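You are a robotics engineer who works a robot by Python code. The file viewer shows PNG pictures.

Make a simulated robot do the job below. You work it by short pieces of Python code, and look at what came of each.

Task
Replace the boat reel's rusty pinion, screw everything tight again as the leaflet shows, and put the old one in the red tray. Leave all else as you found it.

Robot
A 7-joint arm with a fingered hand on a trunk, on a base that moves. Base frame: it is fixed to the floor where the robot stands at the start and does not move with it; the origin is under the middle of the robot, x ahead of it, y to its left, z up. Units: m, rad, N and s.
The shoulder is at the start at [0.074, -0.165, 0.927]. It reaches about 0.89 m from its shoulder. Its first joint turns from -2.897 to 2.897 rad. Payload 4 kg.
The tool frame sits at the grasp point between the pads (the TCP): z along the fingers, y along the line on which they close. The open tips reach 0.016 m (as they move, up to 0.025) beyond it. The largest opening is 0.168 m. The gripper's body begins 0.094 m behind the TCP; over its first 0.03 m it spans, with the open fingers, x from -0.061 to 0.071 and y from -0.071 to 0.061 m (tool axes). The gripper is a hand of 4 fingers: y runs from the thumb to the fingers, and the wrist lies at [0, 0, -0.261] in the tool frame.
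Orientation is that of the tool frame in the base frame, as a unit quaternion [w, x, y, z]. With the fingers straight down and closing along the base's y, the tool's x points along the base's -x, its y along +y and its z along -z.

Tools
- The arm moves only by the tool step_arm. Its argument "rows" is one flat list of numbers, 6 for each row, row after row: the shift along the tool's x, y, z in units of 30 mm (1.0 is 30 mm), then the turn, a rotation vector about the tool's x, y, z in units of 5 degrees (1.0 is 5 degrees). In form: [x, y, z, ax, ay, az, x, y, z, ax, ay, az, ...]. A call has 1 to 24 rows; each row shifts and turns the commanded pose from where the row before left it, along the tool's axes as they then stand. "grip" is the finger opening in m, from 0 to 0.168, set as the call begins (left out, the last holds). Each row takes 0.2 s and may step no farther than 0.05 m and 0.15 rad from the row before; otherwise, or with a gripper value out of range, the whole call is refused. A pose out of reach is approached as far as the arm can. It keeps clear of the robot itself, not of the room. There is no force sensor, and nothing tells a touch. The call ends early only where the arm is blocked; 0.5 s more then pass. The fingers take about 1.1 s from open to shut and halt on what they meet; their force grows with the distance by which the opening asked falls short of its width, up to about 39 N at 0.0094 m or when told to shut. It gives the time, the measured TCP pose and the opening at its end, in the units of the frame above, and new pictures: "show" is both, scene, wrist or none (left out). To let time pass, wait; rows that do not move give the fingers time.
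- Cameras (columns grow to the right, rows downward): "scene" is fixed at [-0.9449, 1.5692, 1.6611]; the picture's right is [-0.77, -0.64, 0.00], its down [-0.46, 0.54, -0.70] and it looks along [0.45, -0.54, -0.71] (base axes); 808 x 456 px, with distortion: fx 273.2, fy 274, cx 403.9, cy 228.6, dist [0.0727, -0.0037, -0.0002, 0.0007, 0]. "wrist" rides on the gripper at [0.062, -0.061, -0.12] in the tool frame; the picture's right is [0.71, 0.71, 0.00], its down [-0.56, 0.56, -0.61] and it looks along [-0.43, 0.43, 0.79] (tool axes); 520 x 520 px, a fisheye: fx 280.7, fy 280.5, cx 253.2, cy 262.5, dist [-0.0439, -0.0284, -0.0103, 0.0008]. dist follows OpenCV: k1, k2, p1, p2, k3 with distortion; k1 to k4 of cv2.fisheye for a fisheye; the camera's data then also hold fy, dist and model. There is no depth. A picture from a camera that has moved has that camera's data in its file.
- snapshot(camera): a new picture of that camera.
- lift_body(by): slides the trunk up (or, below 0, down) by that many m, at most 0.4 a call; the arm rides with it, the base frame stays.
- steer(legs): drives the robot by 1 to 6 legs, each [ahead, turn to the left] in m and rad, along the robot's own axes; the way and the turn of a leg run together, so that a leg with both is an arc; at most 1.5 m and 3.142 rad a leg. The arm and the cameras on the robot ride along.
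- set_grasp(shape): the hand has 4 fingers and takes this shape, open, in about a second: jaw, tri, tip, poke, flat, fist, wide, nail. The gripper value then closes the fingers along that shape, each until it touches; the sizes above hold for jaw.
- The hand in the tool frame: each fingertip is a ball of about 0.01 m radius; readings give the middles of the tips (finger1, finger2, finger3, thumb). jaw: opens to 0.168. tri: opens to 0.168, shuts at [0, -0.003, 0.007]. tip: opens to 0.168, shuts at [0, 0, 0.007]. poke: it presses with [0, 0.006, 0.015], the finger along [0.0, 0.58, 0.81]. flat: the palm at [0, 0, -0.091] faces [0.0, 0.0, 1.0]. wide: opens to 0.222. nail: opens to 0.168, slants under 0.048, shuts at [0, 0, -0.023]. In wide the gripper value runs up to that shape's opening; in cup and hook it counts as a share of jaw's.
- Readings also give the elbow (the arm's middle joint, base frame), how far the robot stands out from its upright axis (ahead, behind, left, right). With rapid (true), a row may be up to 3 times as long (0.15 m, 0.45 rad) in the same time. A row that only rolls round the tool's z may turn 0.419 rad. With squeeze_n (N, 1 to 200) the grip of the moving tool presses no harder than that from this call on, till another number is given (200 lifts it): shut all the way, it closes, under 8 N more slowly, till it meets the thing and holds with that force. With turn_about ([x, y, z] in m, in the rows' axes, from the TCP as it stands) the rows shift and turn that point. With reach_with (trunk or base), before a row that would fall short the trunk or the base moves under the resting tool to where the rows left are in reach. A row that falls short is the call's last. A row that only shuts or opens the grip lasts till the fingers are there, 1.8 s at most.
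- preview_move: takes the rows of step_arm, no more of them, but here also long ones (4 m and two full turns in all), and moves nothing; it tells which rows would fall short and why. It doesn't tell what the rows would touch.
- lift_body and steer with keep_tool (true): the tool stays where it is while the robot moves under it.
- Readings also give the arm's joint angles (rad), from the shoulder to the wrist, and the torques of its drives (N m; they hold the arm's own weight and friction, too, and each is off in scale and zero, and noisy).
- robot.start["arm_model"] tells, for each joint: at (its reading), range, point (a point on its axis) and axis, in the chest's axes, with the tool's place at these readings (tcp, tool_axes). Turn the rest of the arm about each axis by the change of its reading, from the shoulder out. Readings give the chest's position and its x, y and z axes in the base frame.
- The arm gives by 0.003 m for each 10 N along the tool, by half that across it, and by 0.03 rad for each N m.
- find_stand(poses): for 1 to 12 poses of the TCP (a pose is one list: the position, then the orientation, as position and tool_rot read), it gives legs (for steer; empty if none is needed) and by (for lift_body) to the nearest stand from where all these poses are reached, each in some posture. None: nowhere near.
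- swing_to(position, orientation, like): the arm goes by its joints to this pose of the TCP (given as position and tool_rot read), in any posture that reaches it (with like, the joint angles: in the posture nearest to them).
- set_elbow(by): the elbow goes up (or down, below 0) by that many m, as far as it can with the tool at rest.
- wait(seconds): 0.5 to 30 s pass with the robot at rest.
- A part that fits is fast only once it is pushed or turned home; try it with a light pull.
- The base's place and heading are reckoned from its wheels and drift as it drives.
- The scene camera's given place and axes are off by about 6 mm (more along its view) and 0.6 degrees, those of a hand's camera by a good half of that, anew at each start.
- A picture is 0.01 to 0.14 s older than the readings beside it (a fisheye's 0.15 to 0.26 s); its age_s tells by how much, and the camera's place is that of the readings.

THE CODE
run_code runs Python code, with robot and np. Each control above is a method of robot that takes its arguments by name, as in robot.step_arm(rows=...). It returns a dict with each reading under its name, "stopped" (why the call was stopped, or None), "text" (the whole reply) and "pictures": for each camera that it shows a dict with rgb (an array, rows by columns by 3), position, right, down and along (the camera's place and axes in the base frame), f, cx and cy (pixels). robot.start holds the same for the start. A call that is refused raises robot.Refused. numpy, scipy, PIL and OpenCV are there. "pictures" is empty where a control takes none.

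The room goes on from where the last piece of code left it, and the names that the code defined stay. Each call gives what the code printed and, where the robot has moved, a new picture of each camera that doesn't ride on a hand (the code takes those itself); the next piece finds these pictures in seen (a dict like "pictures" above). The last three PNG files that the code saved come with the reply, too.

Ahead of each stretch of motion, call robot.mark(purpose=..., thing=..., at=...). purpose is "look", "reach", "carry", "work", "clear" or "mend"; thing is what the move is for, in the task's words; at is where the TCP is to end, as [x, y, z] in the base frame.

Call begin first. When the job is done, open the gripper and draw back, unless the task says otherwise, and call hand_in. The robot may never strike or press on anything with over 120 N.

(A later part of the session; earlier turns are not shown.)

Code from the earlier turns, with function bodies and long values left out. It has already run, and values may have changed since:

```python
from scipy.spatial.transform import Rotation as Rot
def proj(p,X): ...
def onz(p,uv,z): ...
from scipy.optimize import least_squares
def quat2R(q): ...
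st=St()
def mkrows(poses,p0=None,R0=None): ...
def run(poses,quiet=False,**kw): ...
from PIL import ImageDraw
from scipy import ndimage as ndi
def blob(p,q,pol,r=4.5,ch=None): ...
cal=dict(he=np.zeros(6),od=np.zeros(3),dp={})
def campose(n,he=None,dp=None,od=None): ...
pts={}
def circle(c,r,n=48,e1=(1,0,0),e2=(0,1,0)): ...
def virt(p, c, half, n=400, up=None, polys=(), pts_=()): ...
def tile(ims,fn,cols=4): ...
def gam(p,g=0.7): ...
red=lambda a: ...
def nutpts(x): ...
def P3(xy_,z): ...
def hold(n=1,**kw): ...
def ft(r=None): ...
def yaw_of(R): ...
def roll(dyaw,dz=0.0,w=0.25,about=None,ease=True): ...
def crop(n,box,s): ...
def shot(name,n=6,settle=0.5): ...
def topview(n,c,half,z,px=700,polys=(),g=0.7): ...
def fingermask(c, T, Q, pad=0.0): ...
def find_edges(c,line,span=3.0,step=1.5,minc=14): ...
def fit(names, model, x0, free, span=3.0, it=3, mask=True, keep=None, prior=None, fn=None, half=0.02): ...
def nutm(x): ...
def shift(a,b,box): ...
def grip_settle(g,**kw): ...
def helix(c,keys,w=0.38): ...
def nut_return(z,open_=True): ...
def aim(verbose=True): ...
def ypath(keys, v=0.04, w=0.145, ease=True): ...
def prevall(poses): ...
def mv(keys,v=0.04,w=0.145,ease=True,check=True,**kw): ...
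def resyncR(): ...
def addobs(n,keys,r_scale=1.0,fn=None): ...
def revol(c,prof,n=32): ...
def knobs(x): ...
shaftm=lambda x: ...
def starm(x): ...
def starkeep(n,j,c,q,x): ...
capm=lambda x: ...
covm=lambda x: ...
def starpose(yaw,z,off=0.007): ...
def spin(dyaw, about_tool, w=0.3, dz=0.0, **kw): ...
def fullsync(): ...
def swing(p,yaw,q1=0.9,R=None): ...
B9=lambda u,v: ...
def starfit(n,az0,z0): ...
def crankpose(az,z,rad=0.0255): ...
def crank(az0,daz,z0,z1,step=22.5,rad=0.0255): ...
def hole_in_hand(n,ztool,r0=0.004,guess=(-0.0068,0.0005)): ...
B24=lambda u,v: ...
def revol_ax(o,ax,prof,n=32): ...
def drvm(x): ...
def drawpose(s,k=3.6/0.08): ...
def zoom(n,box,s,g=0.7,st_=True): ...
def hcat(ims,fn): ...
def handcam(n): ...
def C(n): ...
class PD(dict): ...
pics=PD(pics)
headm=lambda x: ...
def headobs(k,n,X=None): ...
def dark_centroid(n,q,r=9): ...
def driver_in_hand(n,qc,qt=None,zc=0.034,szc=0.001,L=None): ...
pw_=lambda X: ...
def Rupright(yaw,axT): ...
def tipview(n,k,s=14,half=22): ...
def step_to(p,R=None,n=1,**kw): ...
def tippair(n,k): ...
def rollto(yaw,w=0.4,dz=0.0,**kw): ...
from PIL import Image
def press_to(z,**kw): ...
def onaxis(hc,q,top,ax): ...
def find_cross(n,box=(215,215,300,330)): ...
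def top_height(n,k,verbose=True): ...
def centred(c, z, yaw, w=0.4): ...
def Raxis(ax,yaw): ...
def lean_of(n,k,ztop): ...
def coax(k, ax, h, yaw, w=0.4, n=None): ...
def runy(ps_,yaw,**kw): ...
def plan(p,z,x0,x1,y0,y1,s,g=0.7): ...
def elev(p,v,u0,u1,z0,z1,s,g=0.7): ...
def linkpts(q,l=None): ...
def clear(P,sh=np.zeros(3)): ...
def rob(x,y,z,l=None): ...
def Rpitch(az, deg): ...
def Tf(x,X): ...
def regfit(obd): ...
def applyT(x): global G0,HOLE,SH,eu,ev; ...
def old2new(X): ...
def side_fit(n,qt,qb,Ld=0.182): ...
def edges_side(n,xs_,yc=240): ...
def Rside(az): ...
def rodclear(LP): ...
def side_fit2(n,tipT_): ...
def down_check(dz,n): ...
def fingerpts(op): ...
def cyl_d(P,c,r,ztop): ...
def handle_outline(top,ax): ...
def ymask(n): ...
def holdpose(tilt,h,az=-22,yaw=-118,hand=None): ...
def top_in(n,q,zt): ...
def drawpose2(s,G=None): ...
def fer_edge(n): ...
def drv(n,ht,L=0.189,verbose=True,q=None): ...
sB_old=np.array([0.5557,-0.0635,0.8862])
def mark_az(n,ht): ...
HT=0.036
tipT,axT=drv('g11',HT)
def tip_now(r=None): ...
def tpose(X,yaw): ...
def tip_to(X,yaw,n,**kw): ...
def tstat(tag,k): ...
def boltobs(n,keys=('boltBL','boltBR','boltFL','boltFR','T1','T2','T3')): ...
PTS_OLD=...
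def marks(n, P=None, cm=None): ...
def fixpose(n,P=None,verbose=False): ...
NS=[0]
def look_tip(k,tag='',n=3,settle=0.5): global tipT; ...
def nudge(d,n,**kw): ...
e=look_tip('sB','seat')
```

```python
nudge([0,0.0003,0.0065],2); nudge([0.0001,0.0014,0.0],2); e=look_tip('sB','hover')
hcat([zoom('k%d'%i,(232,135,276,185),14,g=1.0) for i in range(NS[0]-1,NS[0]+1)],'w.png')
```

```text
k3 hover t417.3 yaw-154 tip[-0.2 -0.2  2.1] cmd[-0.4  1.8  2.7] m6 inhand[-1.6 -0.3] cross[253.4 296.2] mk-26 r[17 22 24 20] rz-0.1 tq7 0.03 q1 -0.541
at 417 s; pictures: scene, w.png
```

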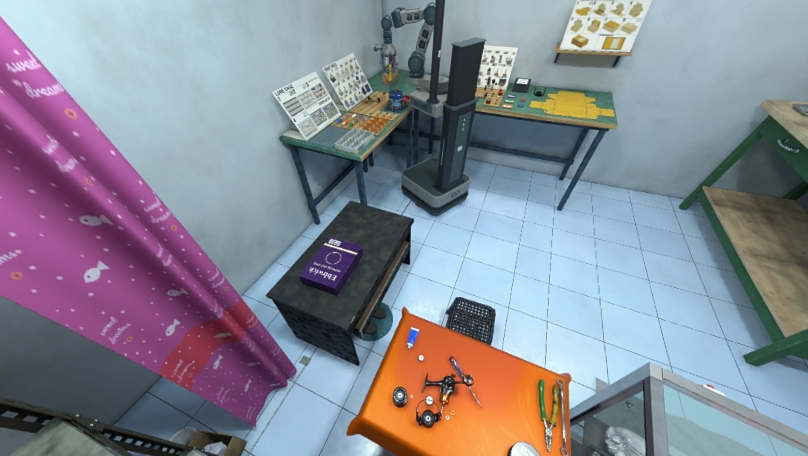

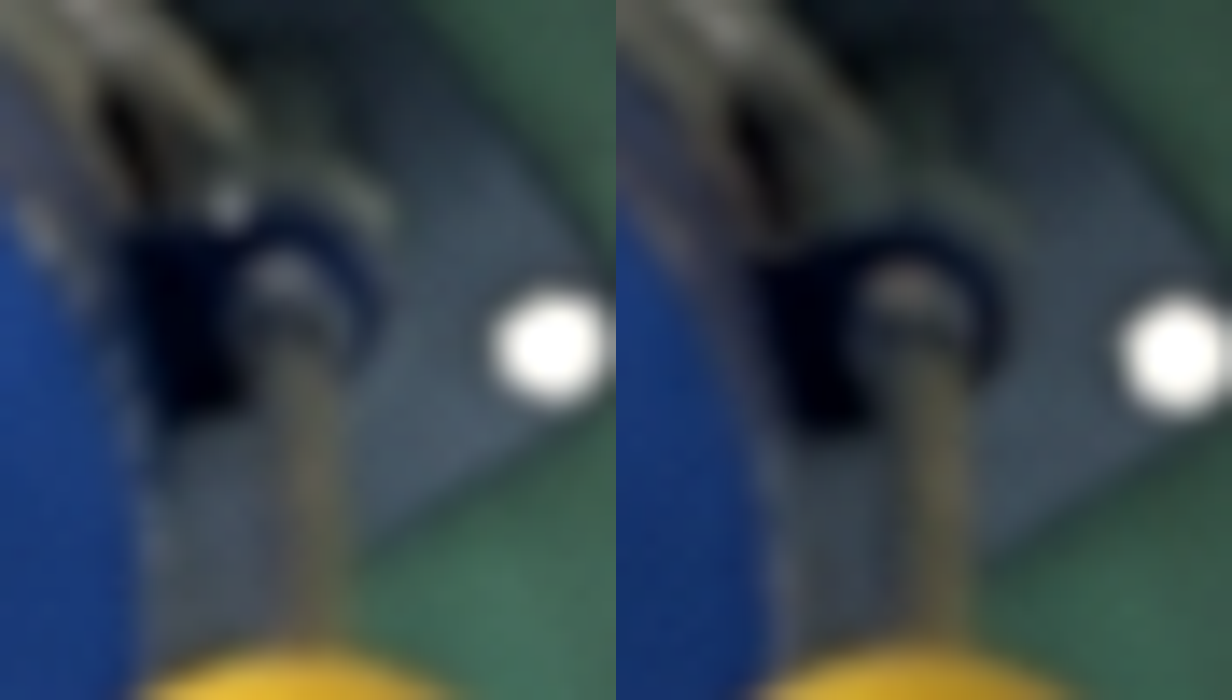

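```python
def tipover(n,X0,ht,s=15,g=0.8):
    cm=C(n); tp,a=drv(n,ht,verbose=False); T=cm['tcp']+cm['Rt']@tp; A=cm['Rt']@a; q=proj(cm,X0); box=(int(q[0])-15,int(q[1])-14,int(q[0])+16,int(q[1])+32)
    im=zoom(n,box,s,g=g); d=ImageDraw.Draw(im); to=lambda P:[tuple(x) for x in (proj(cm,P)+.5-box[:2])*s-.5]
    d.line(to(circle(X0,0.004,30)),fill='red'); d.line(to(revol_ax(T+A*0.004,A,[(0.0028,0)],24)),fill='cyan')
    e1=np.cross(A,cm['position']-T); e1/=np.linalg.norm(e1)
    for sg in(-1,1): d.line(to(np.array([T+A*0.004+sg*e1*0.0028,T+A*0.07+sg*e1*0.0028])),fill='cyan')
    d.line(to(revol_ax(T+A*0.0885,A,[(0.0118,0)],40)),fill='magenta'); d.text((3,3),n,fill='white'); return im
hcat([tipover('d17',sB_old,0.0375),tipover('d25',sB_old,0.0375),tipover('k2',pts['sB'],HT),tipover('k3',pts['sB'],HT)],'w.png')
```

```text
at 417 s; pictures: w.png
```

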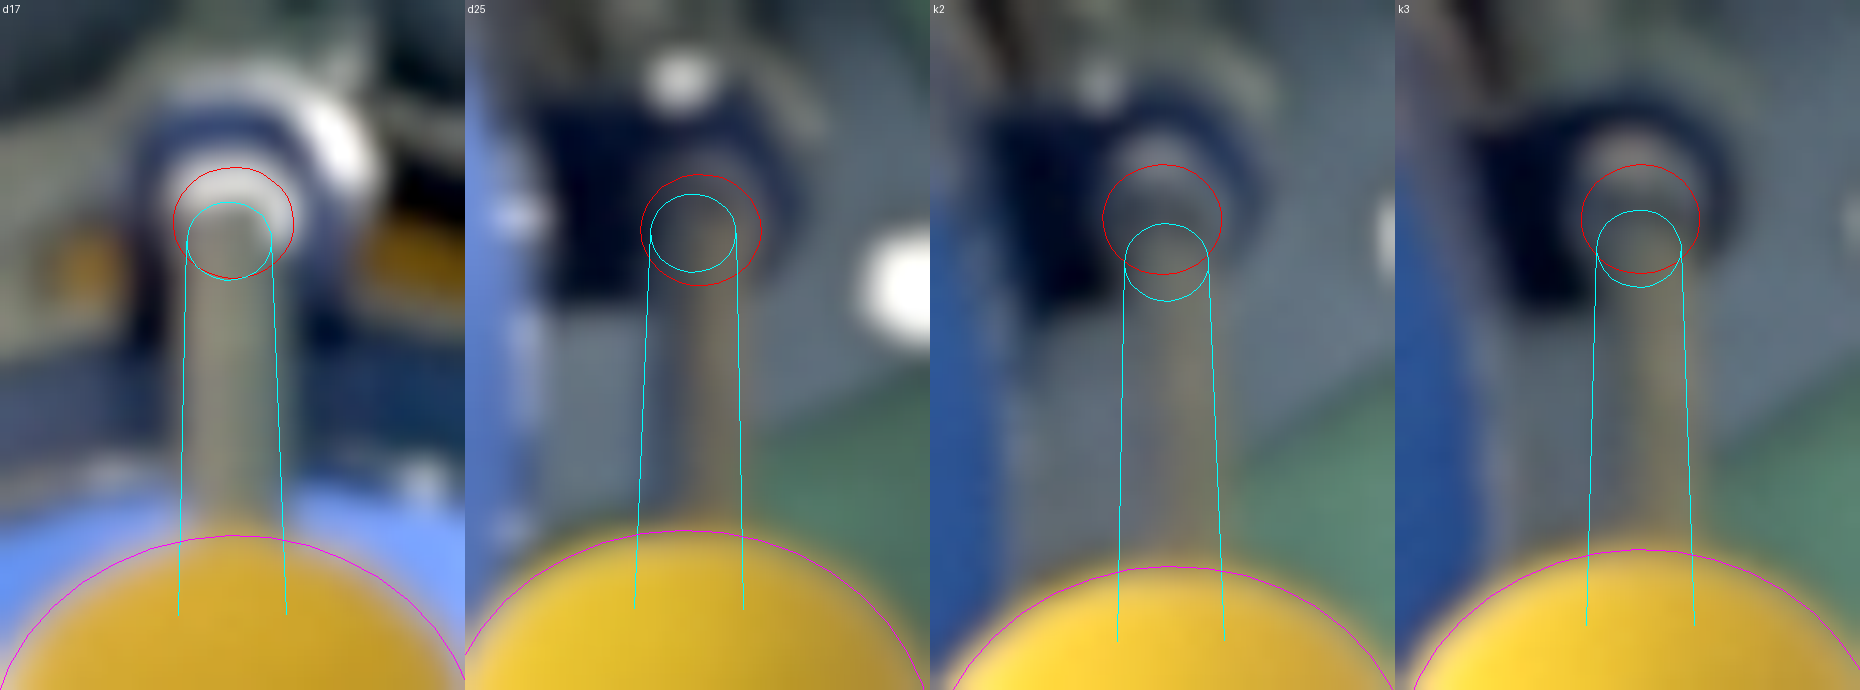

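```python
nudge([-0.00045,0.0008,-0.0003],1); nudge([0,0,-0.0052],3); e=look_tip('sB','seat')
hcat([tipover('d25',sB_old,0.0375),tipover('k3',pts['sB'],HT),tipover('k4',pts['sB'],HT)],'w.png'); print(st.last['position'],st.p,cal['dp']['k4'],st.last['joint torques'])
```

```text
k4 seat t419.7 yaw-154 tip[-0.7  0.7 -1.1] cmd[-0.9  2.4 -2.8] m6 inhand[-1.7 -0.4] cross[253.4 296.4] mk-26 r[17 22 24 20] rz-0.1 tq7 -0.01 q1 -0.543
[0.5518, -0.0537, 1.0383] [ 0.5535 -0.0546  1.0364] [ 0.938  -2.0031 -0.3798 -0.0097  0.0003 -0.0362] [-0.15, -0.05, -2.22, -4.86, 0.02, -0.04, -0.01]
at 420 s; pictures: scene, w.png
```

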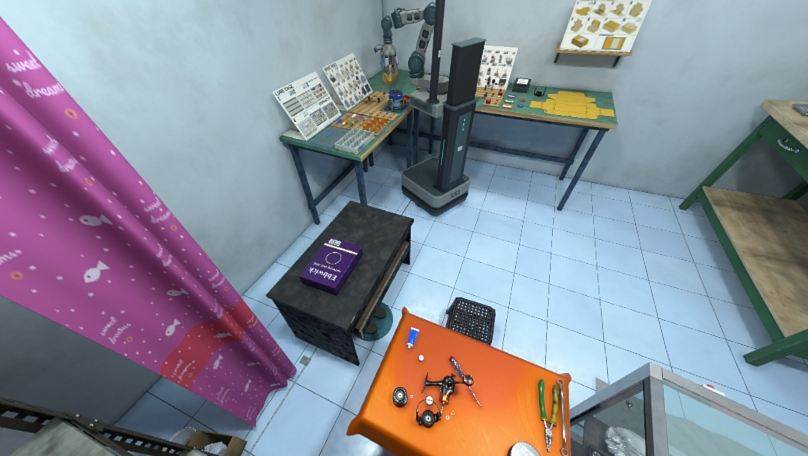

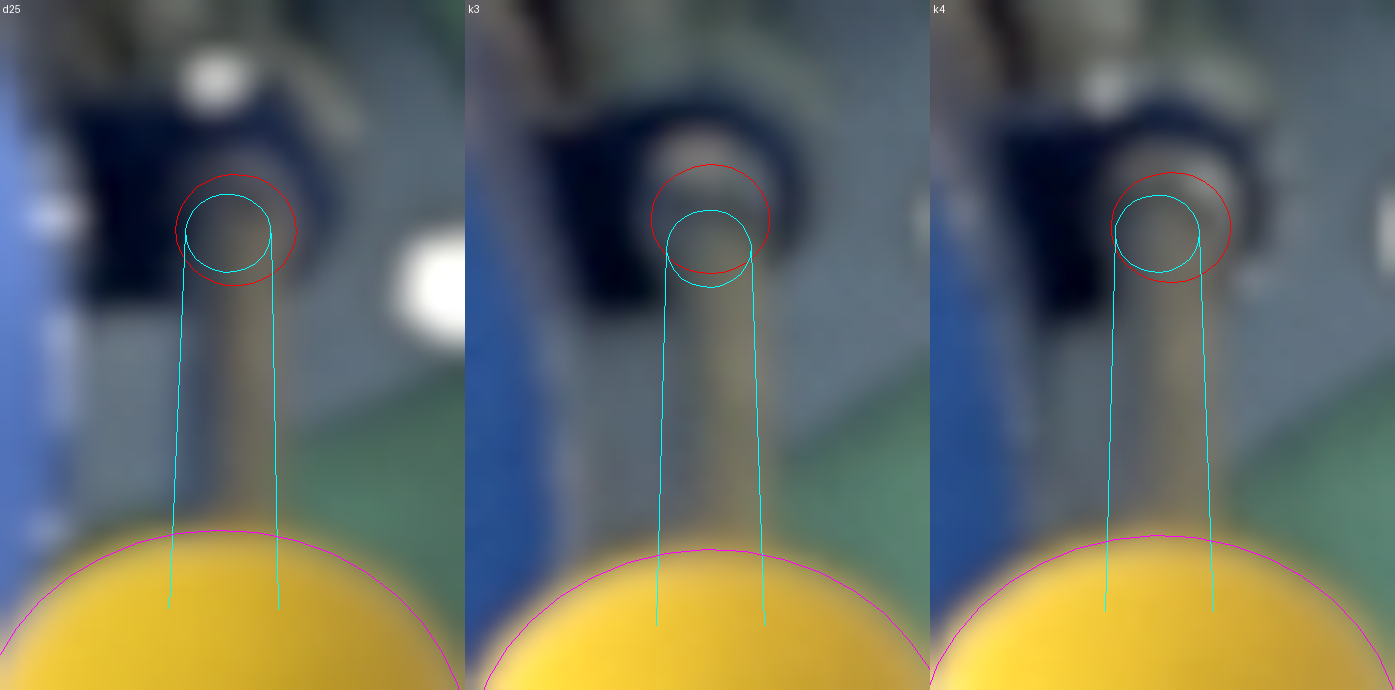

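```python
nudge([0,0,-0.003],2)
t=robot.preview_move(rows=mkrows(roll(272,w=0.36)))['text']; print(t[:150])
for dy in(14,22,100,136):
    r=spin(dy,[tipT[0],tipT[1],0],w=0.36); l=r; re=np.degrees(Rot.from_matrix(quat2R(l['tool_rot'])@st.R.T).as_rotvec())
    print(round(st.yaw),'z',l['position'][2],'rz',round(re[2],2),'tq',l['joint torques'],'q',l['joint angles'][0],l['joint angles'][6])
e=look_tip('sB','end'); ft()
hcat([tipover('k%d'%NS[0],pts['sB'],HT),zoom('k%d'%NS[0],(190,120,320,330),3.3)],'w.png')
```

```text
every row is in reach
fingertips at the last pose, as now bent (base frame): [[0.562, -0.069, 1.028], [0.534, -0.065, 1.028], [0.543, -0.034, 1.029], 
-140 z 1.0379 rz -0.23 tq [0.48, 0.32, -0.74, -3.61, -0.1, -0.01, 0.02] q -0.508 1.433
-118 z 1.0384 rz -0.56 tq [0.82, 0.71, -0.03, -3.09, -0.13, -0.03, 0.03] q -0.45 1.103
-18 z 1.0388 rz -0.3 tq [0.81, -0.67, -2.65, -3.54, 0.01, -0.14, -0.03] q -0.195 -0.468
118 z 1.0371 rz -0.67 tq [0.53, 0.56, -3.42, -3.04, -0.15, -0.22, 0.02] q 0.07 -2.751
k5 end t427.0 yaw118 tip[-0.5  0.5 -1.6] cmd[-2.   2.  -5.8] m5 inhand[-1.8  1.4] cross[251.1 297.2] mk-27 r[16 22 24 20] rz-0.7 tq7 -0.03 q1 0.07
  tips mm [[16.2, 0.0, 4.5], [0.3, 22.2, 4.6], [-23.5, 0.1, 3.7], [1.0, -20.3, 5.2]] q7 -2.751 tq [0.05, 0.08, -3.51, -3.06, -0.09, -0.11, -0.03]
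at 427 s; pictures: scene, w.png
```

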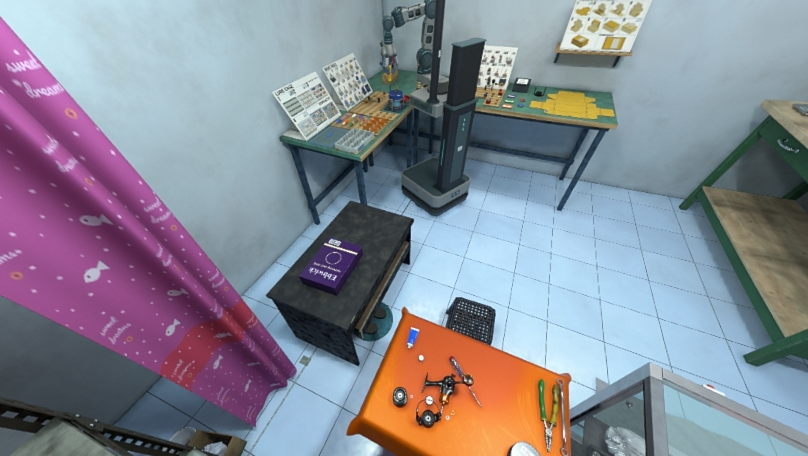

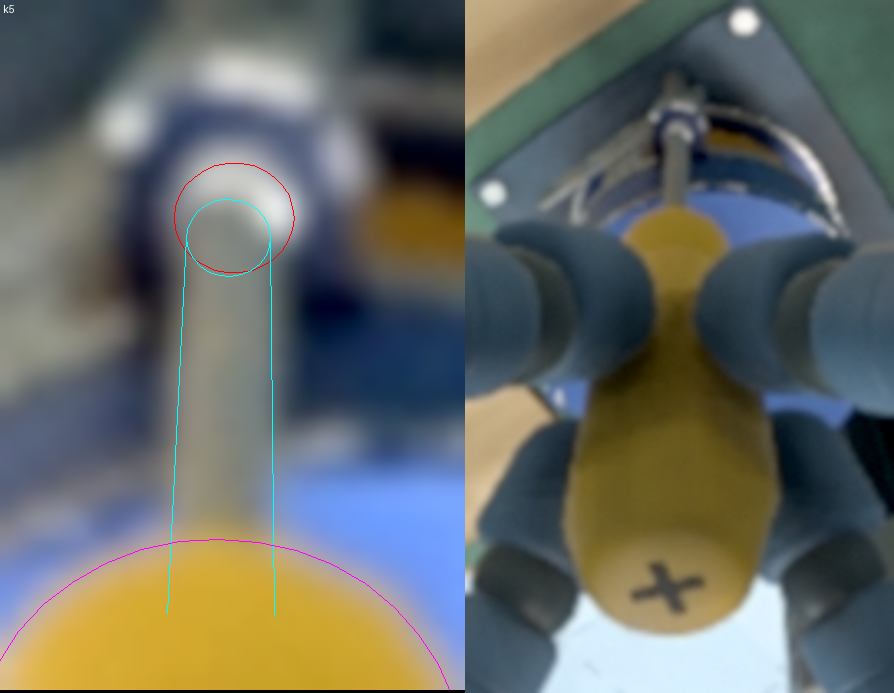

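```python
best=[]
for n in pics:
    if n.startswith('sc') or n[0] in 'fgk' or n in('start',): continue
    try: cm=C(n)
    except Exception: continue
    for k in('sB','sL','sF'):
        X=np.array(PTS_OLD[k]); q=proj(cm,X); dd=np.linalg.norm(X-cm['position'])
        if np.hypot(q[0]-253,q[1]-262)<240 and q[1]<330: best.append((dd,n,k))
best.sort(); print([(round(a,3),b,c_) for a,b,c_ in best[:40]])
ims=[]
for dd,n,k in best[:32]:
    im=virt(gam(C(n)),np.array(PTS_OLD[k])-[0,0,0.002],0.012,240); ImageDraw.Draw(im).text((2,2),n+' '+k,fill='yellow'); ims.append(im)
tile(ims,'w.png',cols=8)
print([(n,np.round(C(n)['position'],2).tolist()) for n in('l1','l2','b1','c0','c1','c2','c3')])
hcat([Image.fromarray(gam(pics[n])['rgb']).resize((980,980),Image.LANCZOS) for n in('l1','l2')],'s.png')
```

```text
[(np.float64(0.176), 's6', 'sF'), (np.float64(0.176), 's7', 'sF'), (np.float64(0.177), 's5', 'sL'), (np.float64(0.179), 's8', 'sF'), (np.float64(0.181), 's4', 'sL'), (np.float64(0.184), 's3', 'sB'), (np.float64(0.185), 's9', 'sB'), (np.float64(0.185), 's2', 'sB'), (np.float64(0.185), 's2', 'sL'), (np.float64(0.186), 's3', 'sL'), (np.float64(0.186), 'n2', 'sL'), (np.float64(0.187), 'n5', 'sL'), (np.float64(0.187), 'n1', 'sL'), (np.float64(0.188), 'n3', 'sF'), (np.float64(0.188), 'n8', 'sL'), (np.float64(0.19), 'n10', 'sL'), (np.float64(0.191), 'n9', 'sB'), (np.float64(0.191), 'n4', 'sF'), (np.float64(0.192), 'n7', 'sB'), (np.float64(0.192), 'n11', 'sB'), (np.float64(0.192), 's5', 'sF'), (np.float64(0.193), 'n12', 'sB'), (np.float64(0.194), 'n6', 'sF'), (np.float64(0.195), 's13', 'sB'), (np.float64(0.195), 's4', 'sF'), (np.float64(0.197), 'n13', 'sB'), (np.float64(0.199), 'h2', 'sF'), (np.float64(0.205), 's10', 'sB'), (np.float64(0.206), 'n10', 'sB'), (np.float64(0.206), 's11',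 'sB'), (np.float64(0.209), 's12', 'sB'), (np.float64(0.21), 'n5', 'sB'), (np.float64(0.21), 'n2', 'sB'), (np.float64(0.21), 'n1', 'sB'), (np.float64(0.211), 's13', 'sF'), (np.float64(0.212), 'n8', 'sB'), (np.float64(0.212), 's5', 'sB'), (np.float64(0.213), 'n2', 'sF'), (np.float64(0.214), 's4', 'sB'), (np.float64(0.214), 'n5', 'sF')]
[('l1', [0.64, 0.06, 1.06]), ('l2', [0.7, -0.12, 1.06]), ('b1', [0.66, -0.13, 1.08]), ('c0', [0.66, -0.13, 1.08]), ('c1', [0.61, -0.15, 1.08]), ('c2', [0.55, -0.01, 1.12]), ('c3', [0.57, -0.03, 1.12])]
at 427 s; pictures: w.png, s.png
```

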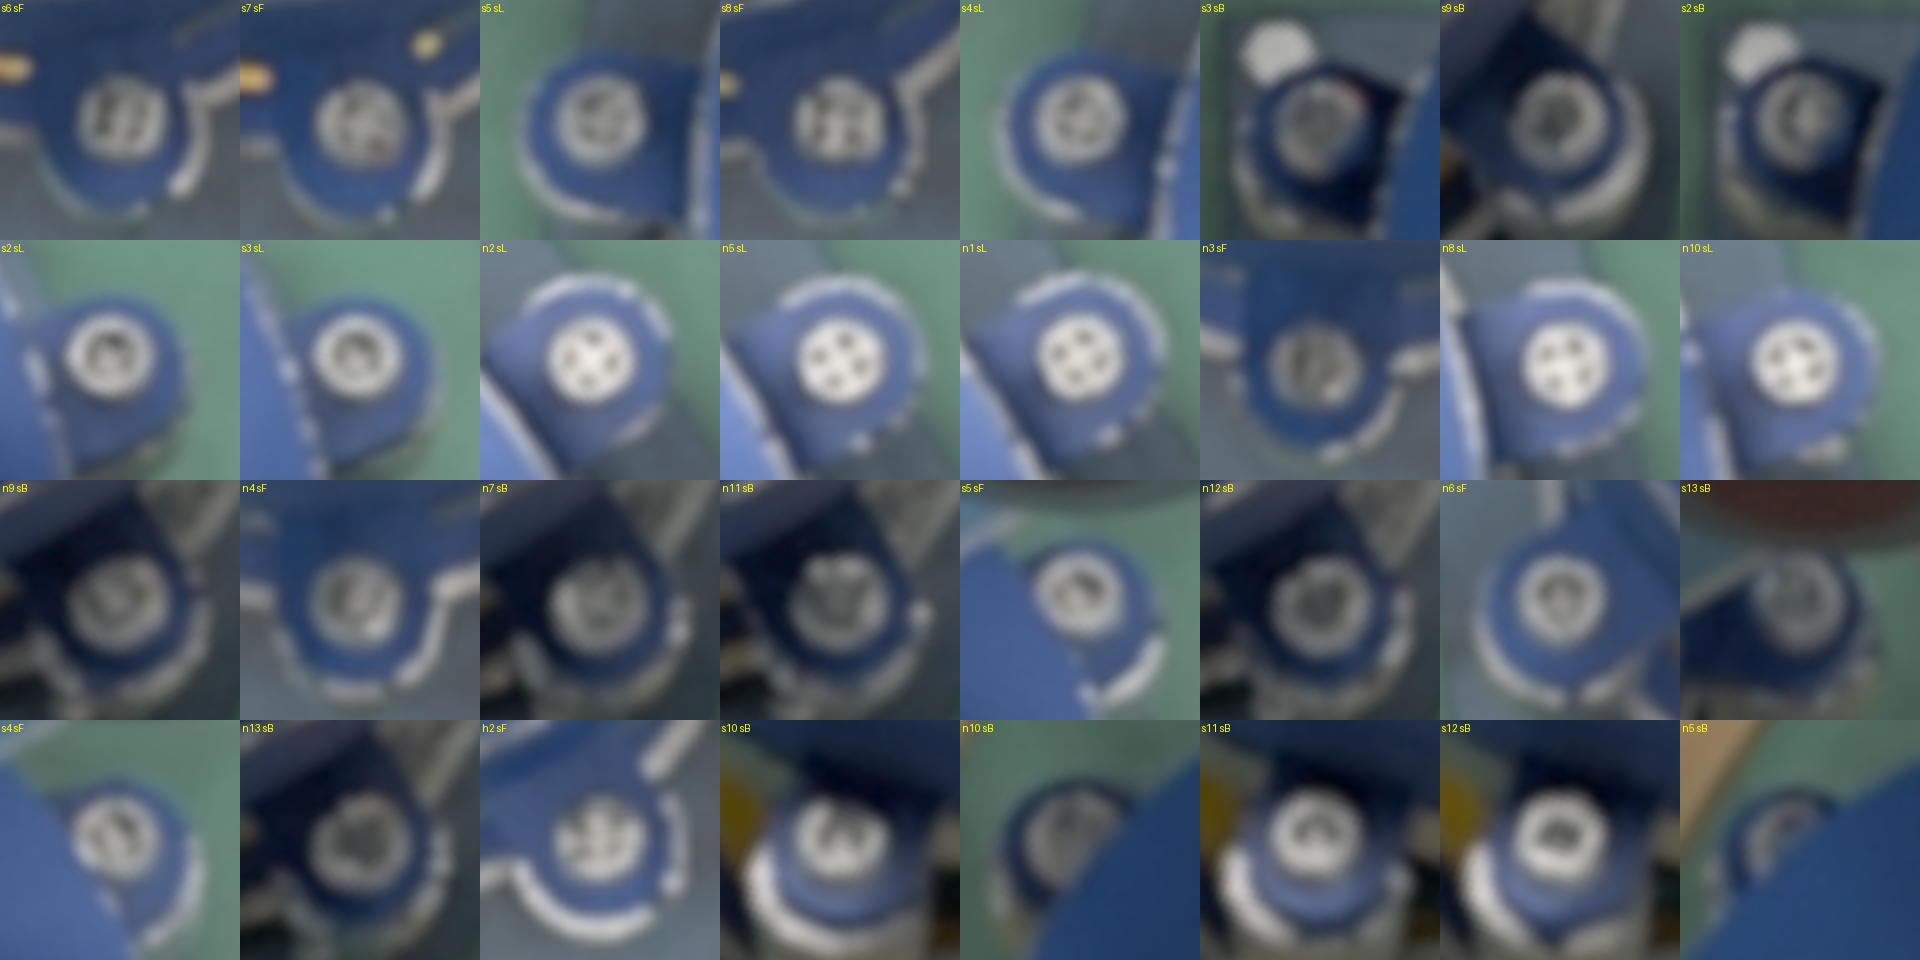

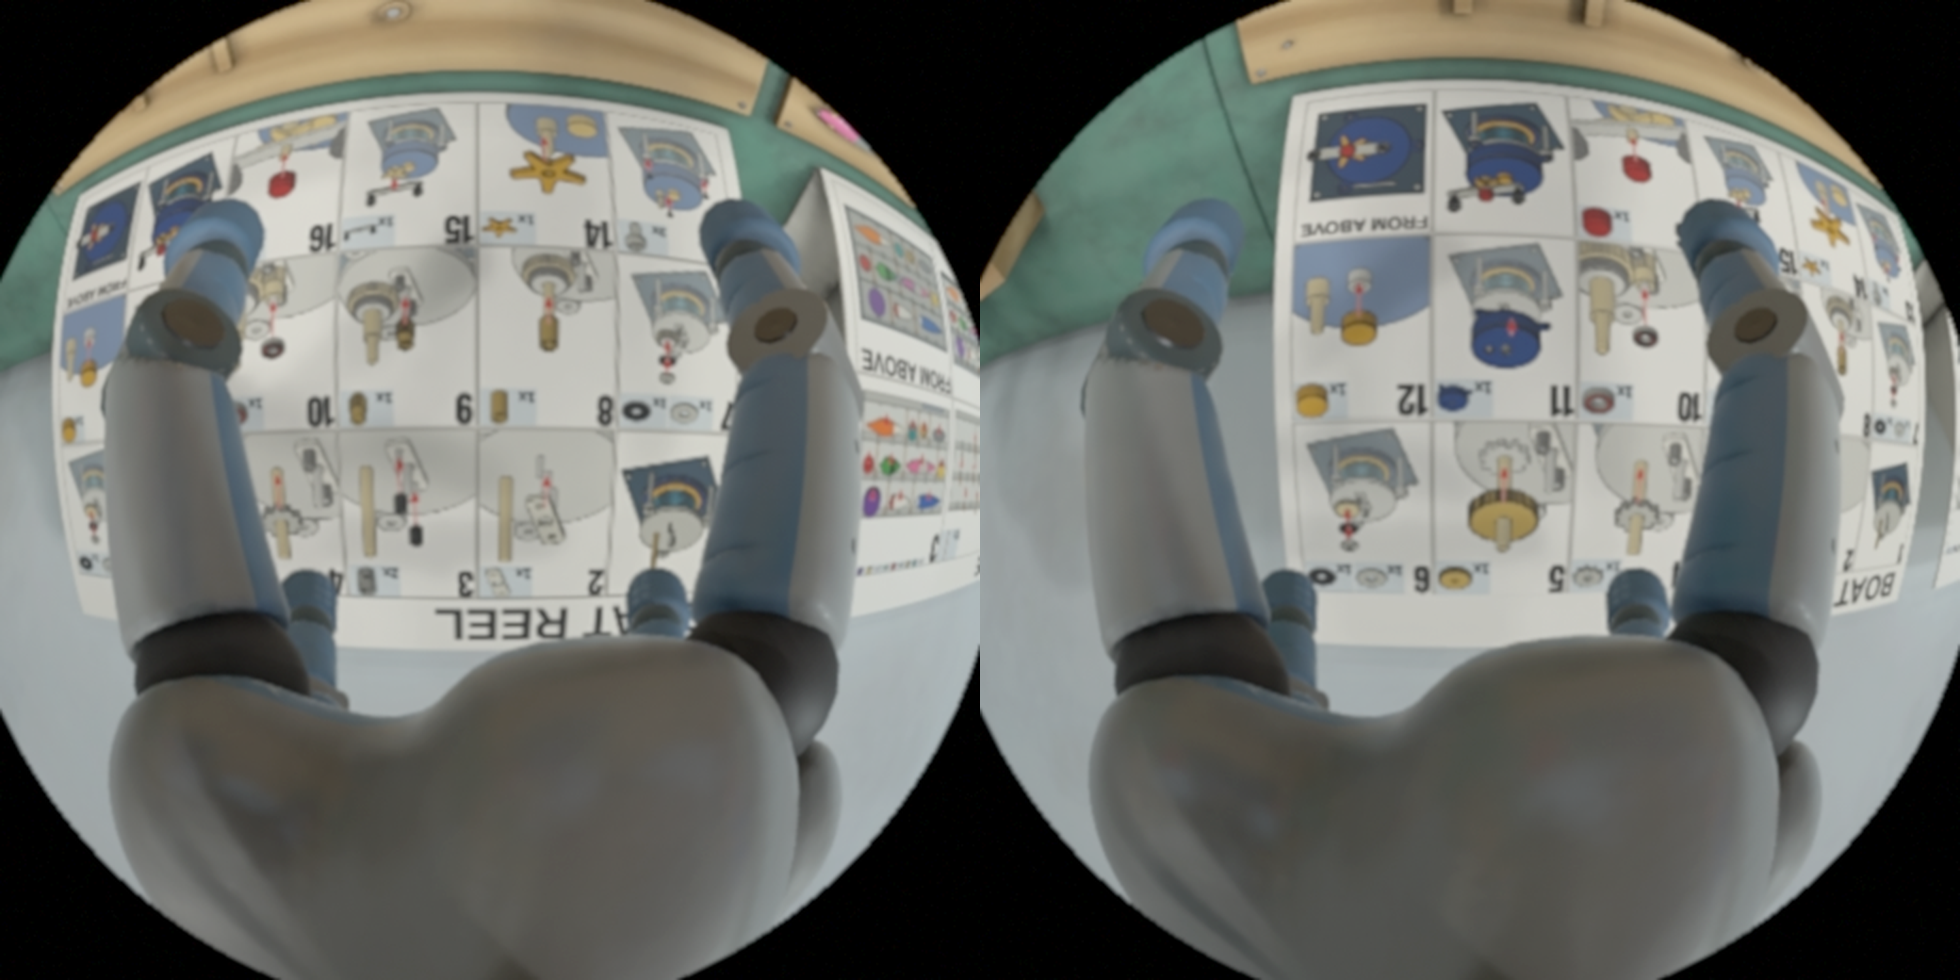

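```python
a=zoom('l1',(320,50,400,140),11,g=1.0).rotate(180); b=zoom('l1',(325,112,357,138),27,g=1.0).rotate(180)
hcat([a,b],'w.png')
print([n for n in pics if n[0] in 'ac'])
```

```text
['a1', 'c0', 'c1', 'c2', 'c3']
at 427 s; pictures: w.png
```

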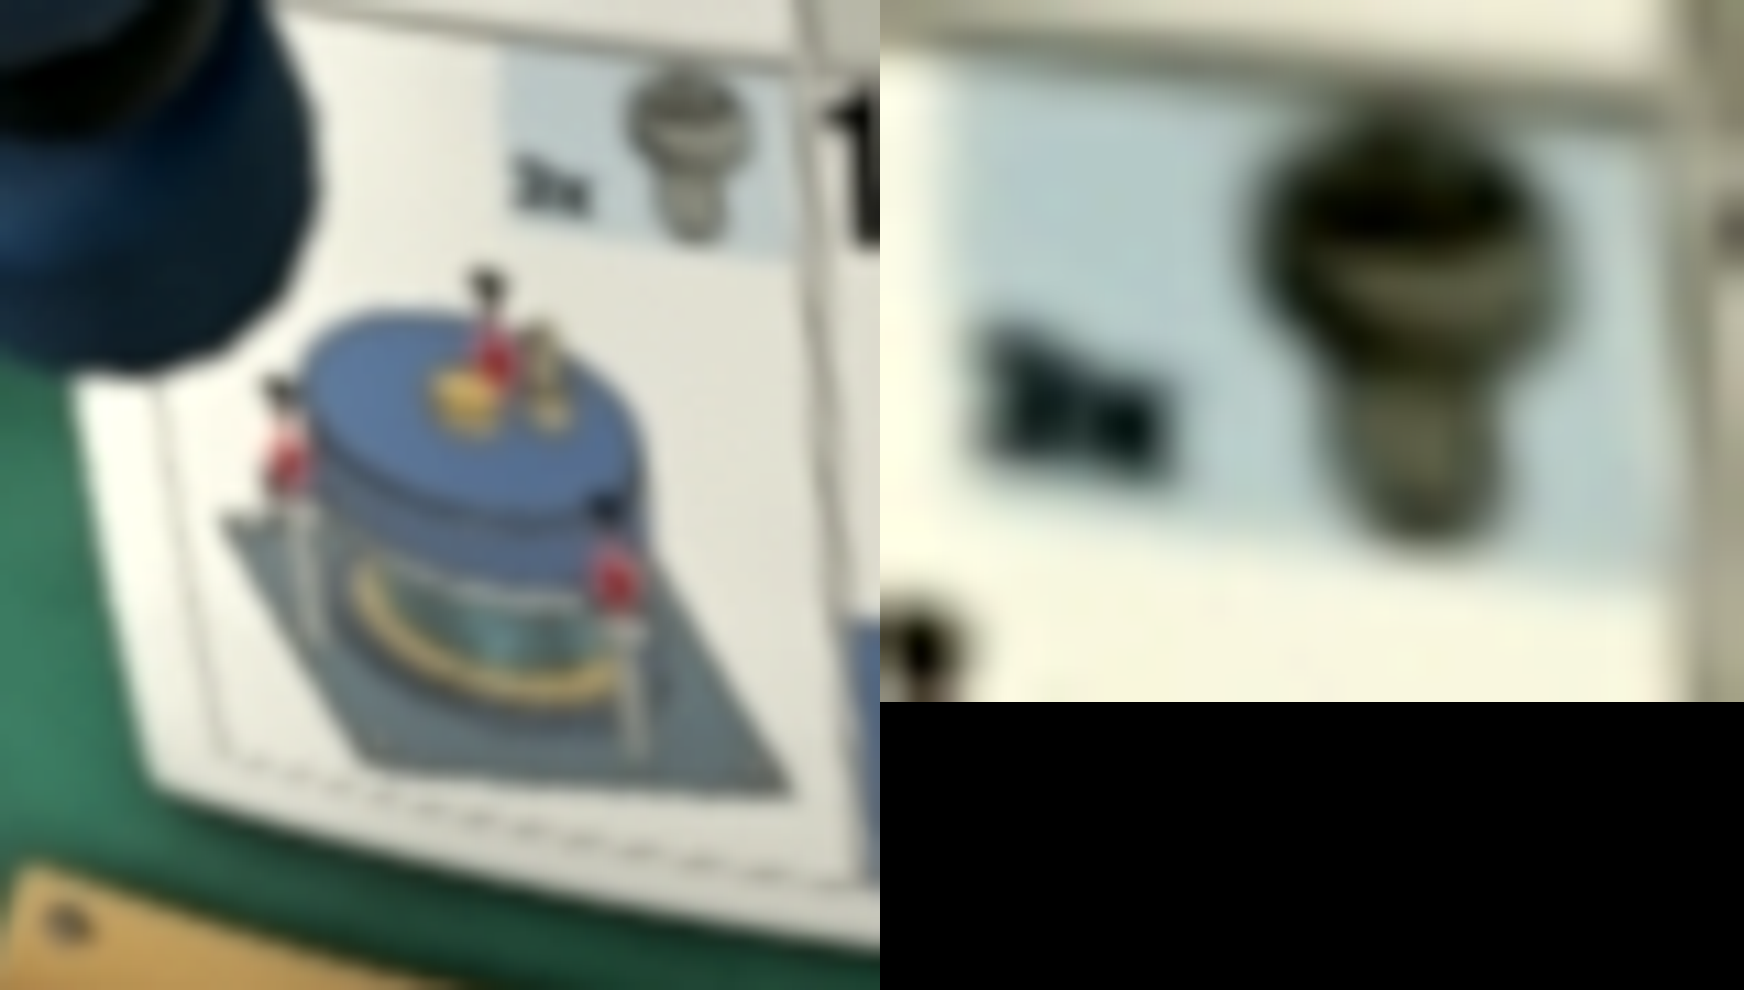

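```python
def slot_az(n,X0,k):
    cm=C(n); q=headobs(k,n,X0); X=onz(cm,q,X0[2]-0.0003); an=np.radians(np.arange(0,360,4)); G=pics[n]['rgb'].astype(float).mean(2); v=0
    for rr in(0.0015,0.0019,0.0023):
        u=proj(cm,X+rr*np.c_[np.cos(an),np.sin(an),0*an]); v=v-ndi.map_coordinates(G,[u[:,1],u[:,0]],order=3)
    z=(v*np.exp(4j*an)).sum()/np.abs(v).sum(); return round(np.degrees(np.angle(z))/4,1),round(abs(z)*1000,1)
for k,ns in(('sL',('n1','n2','n5','n8','n10','s4','s5','s2','s3')),('sF',('s6','s7','s8','h2','n3','n4','s5')),('sB',('s10','s11','s12','s9','s2','n7','n9','n11','n12','n13','d23','d29','f1'))):
    print(k,[(n,)+slot_az(n,np.array(PTS_OLD[k]),k) for n in ns])
print([(n,)+slot_az(n,pts['sB'],'sB') for n in('g12',)])
```

```text
sL [('n1', np.float64(-28.5), np.float64(55.3)), ('n2', np.float64(-27.5), np.float64(55.1)), ('n5', np.float64(-27.6), np.float64(66.5)), ('n8', np.float64(-27.4), np.float64(58.7)), ('n10', np.float64(-28.3), np.float64(35.8)), ('s4', np.float64(-26.6), np.float64(6.3)), ('s5', np.float64(-10.3), np.float64(8.4)), ('s2', np.float64(31.2), np.float64(19.6)), ('s3', np.float64(27.8), np.float64(14.5))]
sF [('s6', np.float64(-26.5), np.float64(40.3)), ('s7', np.float64(-27.7), np.float64(17.3)), ('s8', np.float64(-31.8), np.float64(46.4)), ('h2', np.float64(-28.1), np.float64(39.8)), ('n3', np.float64(4.7), np.float64(7.8)), ('n4', np.float64(-36.7), np.float64(14.7)), ('s5', np.float64(16.9), np.float64(10.9))]
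sB [('s10', np.float64(-35.0), np.float64(20.4)), ('s11', np.float64(-27.8), np.float64(23.1)), ('s12', np.float64(-43.0), np.float64(18.9)), ('s9', np.float64(3.3), np.float64(18.6)), ('s2', np.float64(9.0), np.float64(17.3)), ('n7', np.float64(-22.7), np.float64(17.1)), ('n9', np.float64(-25.5), np.float64(15.4)), ('n11', np.float64(-14.6), np.float64(26.9)), ('n12', np.float64(0.4), np.float64(14.4)), ('n13', np.float64(12.6), np.float64(7.0)), ('d23', np.float64(-8.0), np.float64(5.7)), ('d29', np.float64(-30.8), np.float64(1.2)), ('f1', np.float64(-34.5), np.float64(3.8))]
[('g12', np.float64(21.8), np.float64(6.2))]
at 427 s; pictures: none, as the robot has not moved
```

```python
nudge([0.001,-0.001,0.018],4); e=look_tip('sB','lifted',n=10)
hcat([tipover('k5',pts['sB'],HT),tipover('k6',pts['sB'],HT),zoom('k6',(232,135,276,185),14,g=1.0)],'w.png'); print(slot_az('k6',pts['sB'],'sB'))
```

```text
k6 lifted t428.8 yaw118 tip[-1.7  0.5 11.9] cmd[-1.9  1.9 12.2] m6 inhand[-3.8  1.4] cross[252.1 295.7] mk-26 r[17 22 23 20] rz-0.6 tq7 0.01 q1 0.068
(np.float64(0.3), np.float64(1.7))
at 429 s; pictures: scene, w.png
```

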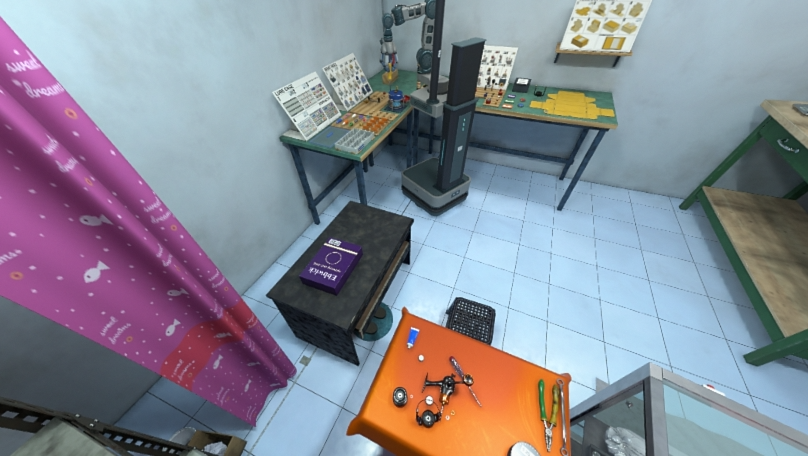

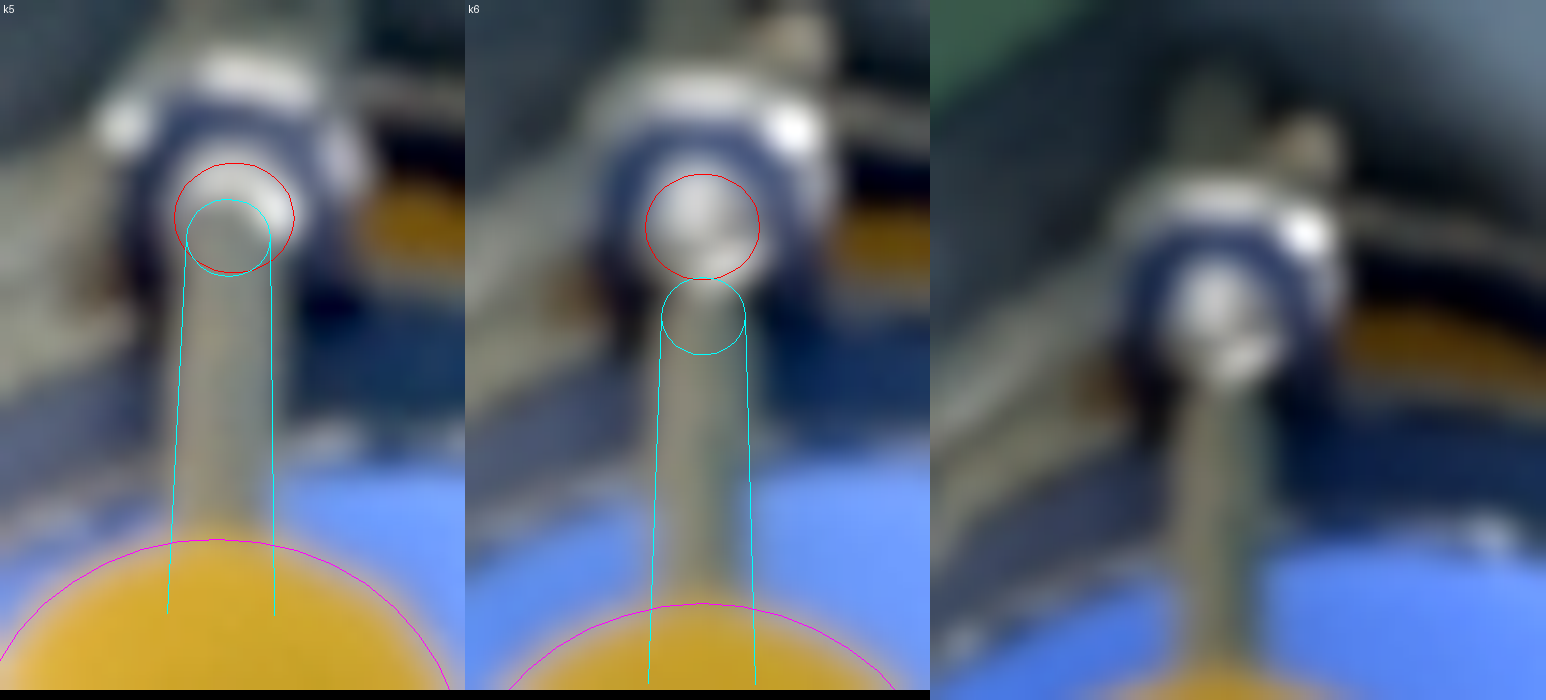

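```python
def travel(k,yaw,h=0.006,zc=0.924,off=(0,0,0),n=None,w=0.33):
    aim(False); X0=st.p+st.R@tipT; X1=np.array(pts[k])+[0,0,h]+np.array(off); y0=st.yaw
    W=np.array([X0,P3(X0[:2],max(zc-0.004,X0[2])),P3(X0[:2]*.85+X1[:2]*.15,zc),P3(X0[:2]*.15+X1[:2]*.85,zc),P3(X1[:2],zc-0.004),X1]); seg=np.linalg.norm(np.diff(W,axis=0),axis=1)*np.array([1.5,1,1,1,1.8]); cum=np.r_[0,np.cumsum(seg)]
    n=n or int(max(np.ceil(abs(np.radians(yaw-y0))/w)+2,np.ceil(cum[-1]/0.02)+1)); wts=np.ones(n); wts[0]=.6; wts[-2]=.7; wts[-1]=.35; ss=np.cumsum(wts)/wts.sum(); sy=np.minimum(ss/ss[-3],1)
    ps=[tpose([np.interp(s*cum[-1],cum,W[:,j]) for j in range(3)],y0+(yaw-y0)*t) for s,t in zip(ss,sy)]
    rap=abs(np.radians(yaw-y0))*np.diff(np.r_[0,sy]).max()>0.148
    return runy(ps,yaw,quiet=True,**({'rapid':True} if rap else {}))
robot.mark(purpose='work',thing='left cover screw',at=[float(pts['sL'][0]),float(pts['sL'][1]),1.038])
r=travel('sL',-136.5,off=(-0.0005,0.001,0)); e=look_tip('sL','hover'); print(st.last['joint angles'])
hcat([tipover('k7',pts['sL'],HT),zoom('k7',(150,100,360,330),3)],'w.png')
```

```text
k7 hover t433.1 yaw-136 tip[ 0.5 -0.8  4.9] cmd[-0.7  0.8  6. ] m3 inhand[-3.5  1. ] cross[251.4 296.7] mk-26 r[16 22 22 20] rz-0.1 tq7 -0.03 q1 -0.766
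[-0.766, -0.318, -0.576, 2.395, 0.01, 1.323, 1.702]
at 433 s; pictures: scene, w.png
```

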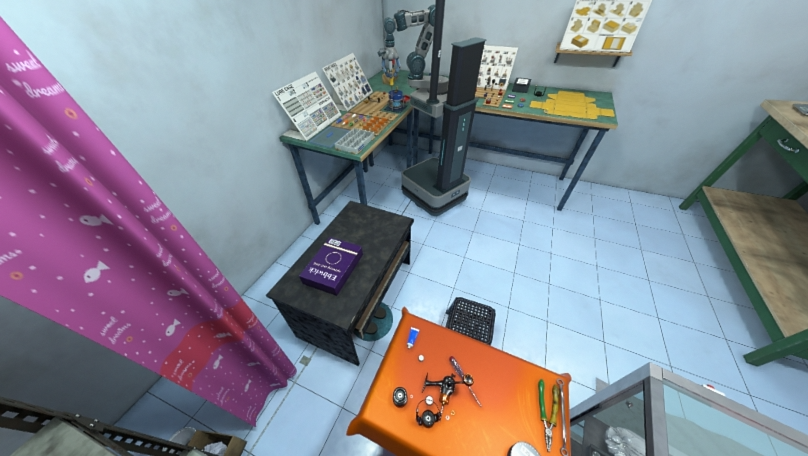

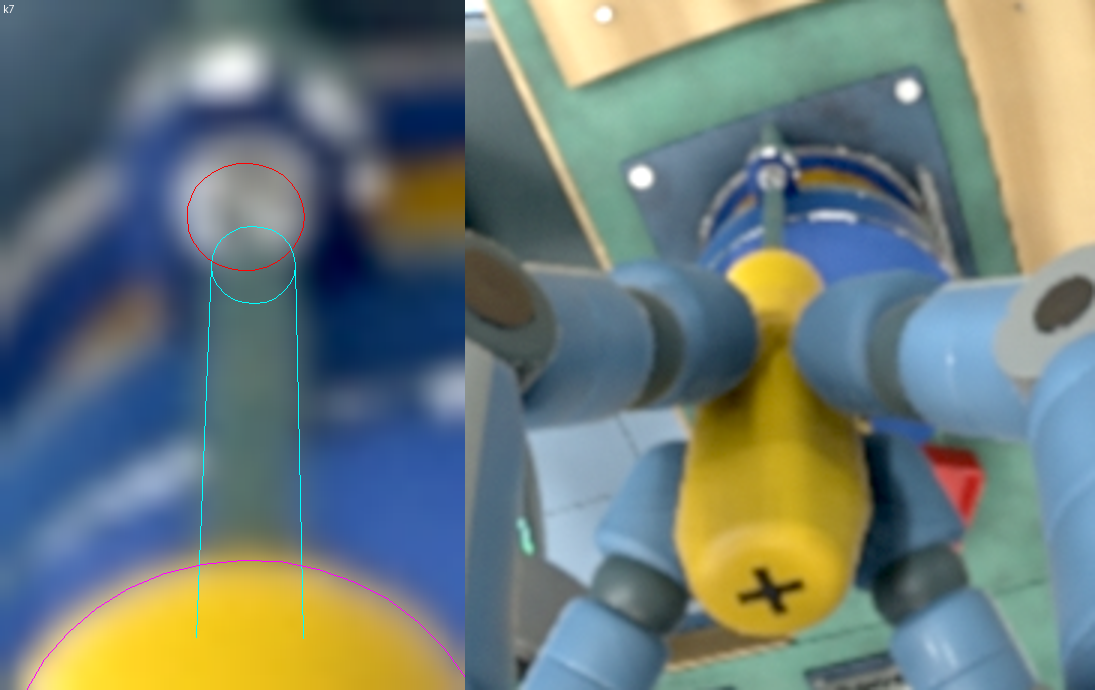

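```python
nudge([-0.0006,0.0012,-0.0015],2); e=look_tip('sL','hover')
if np.hypot(e[0]+0.0002,e[1]-0.0004)<0.0009:
    nudge([0,0,-e[2]-0.0055],4); e=look_tip('sL','seat'); print(st.last['joint torques'])
hcat([tipover('k%d'%i,pts['sL'],HT) for i in range(7,NS[0]+1)],'w.png')
```

```text
k8 hover t434.5 yaw-136 tip[-1.1 -0.2  4. ] cmd[-1.8  1.3  4.5] m3 inhand[-4.6  1.3] cross[251.8 296.4] mk-26 r[16 22 22 20] rz-0.1 tq7 0.04 q1 -0.77
at 435 s; pictures: scene, w.png
```

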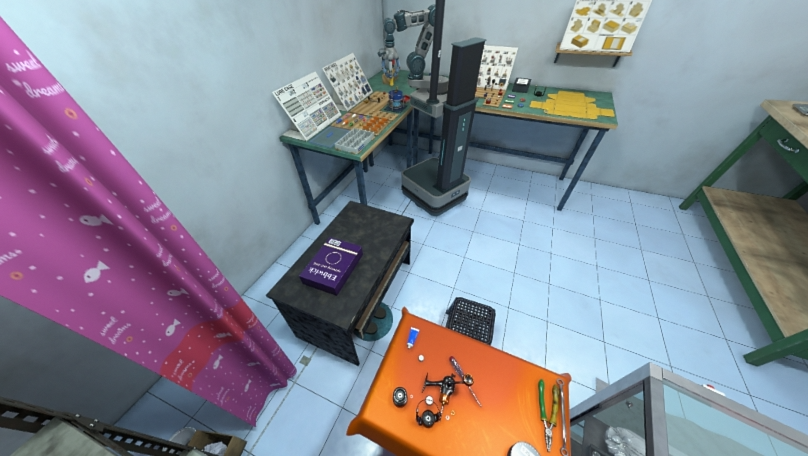

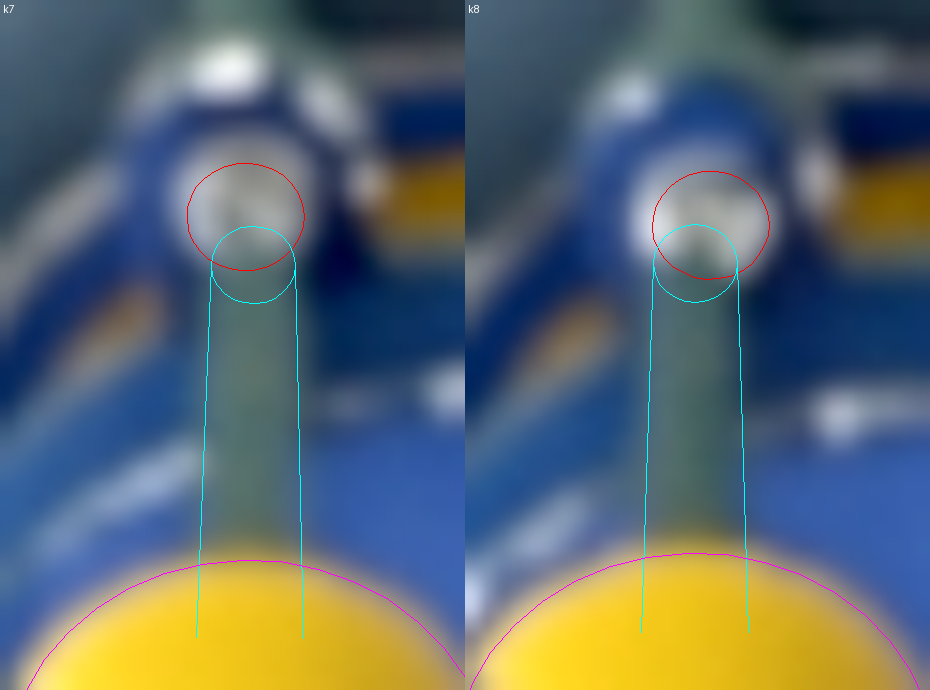

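```python
nudge([0.0005,0.0007,-0.002],1); nudge([0,0,-0.0085],4); e=look_tip('sL','seat'); print(st.last['joint torques'])
hcat([tipover('k%d'%i,pts['sL'],HT) for i in range(8,NS[0]+1)],'w.png')
```

```text
k9 seat t437.1 yaw-136 tip[ 0.1  0.7 -2.5] cmd[-1.2  1.3 -7.2] m3 inhand[-5.3  2.2] cross[251.5 296.3] mk-27 r[16 21 23 20] rz-0.1 tq7 -0.01 q1 -0.773
[-0.06, -0.01, 0.34, -3.65, -0.06, -0.11, -0.01]
at 437 s; pictures: scene, w.png
```

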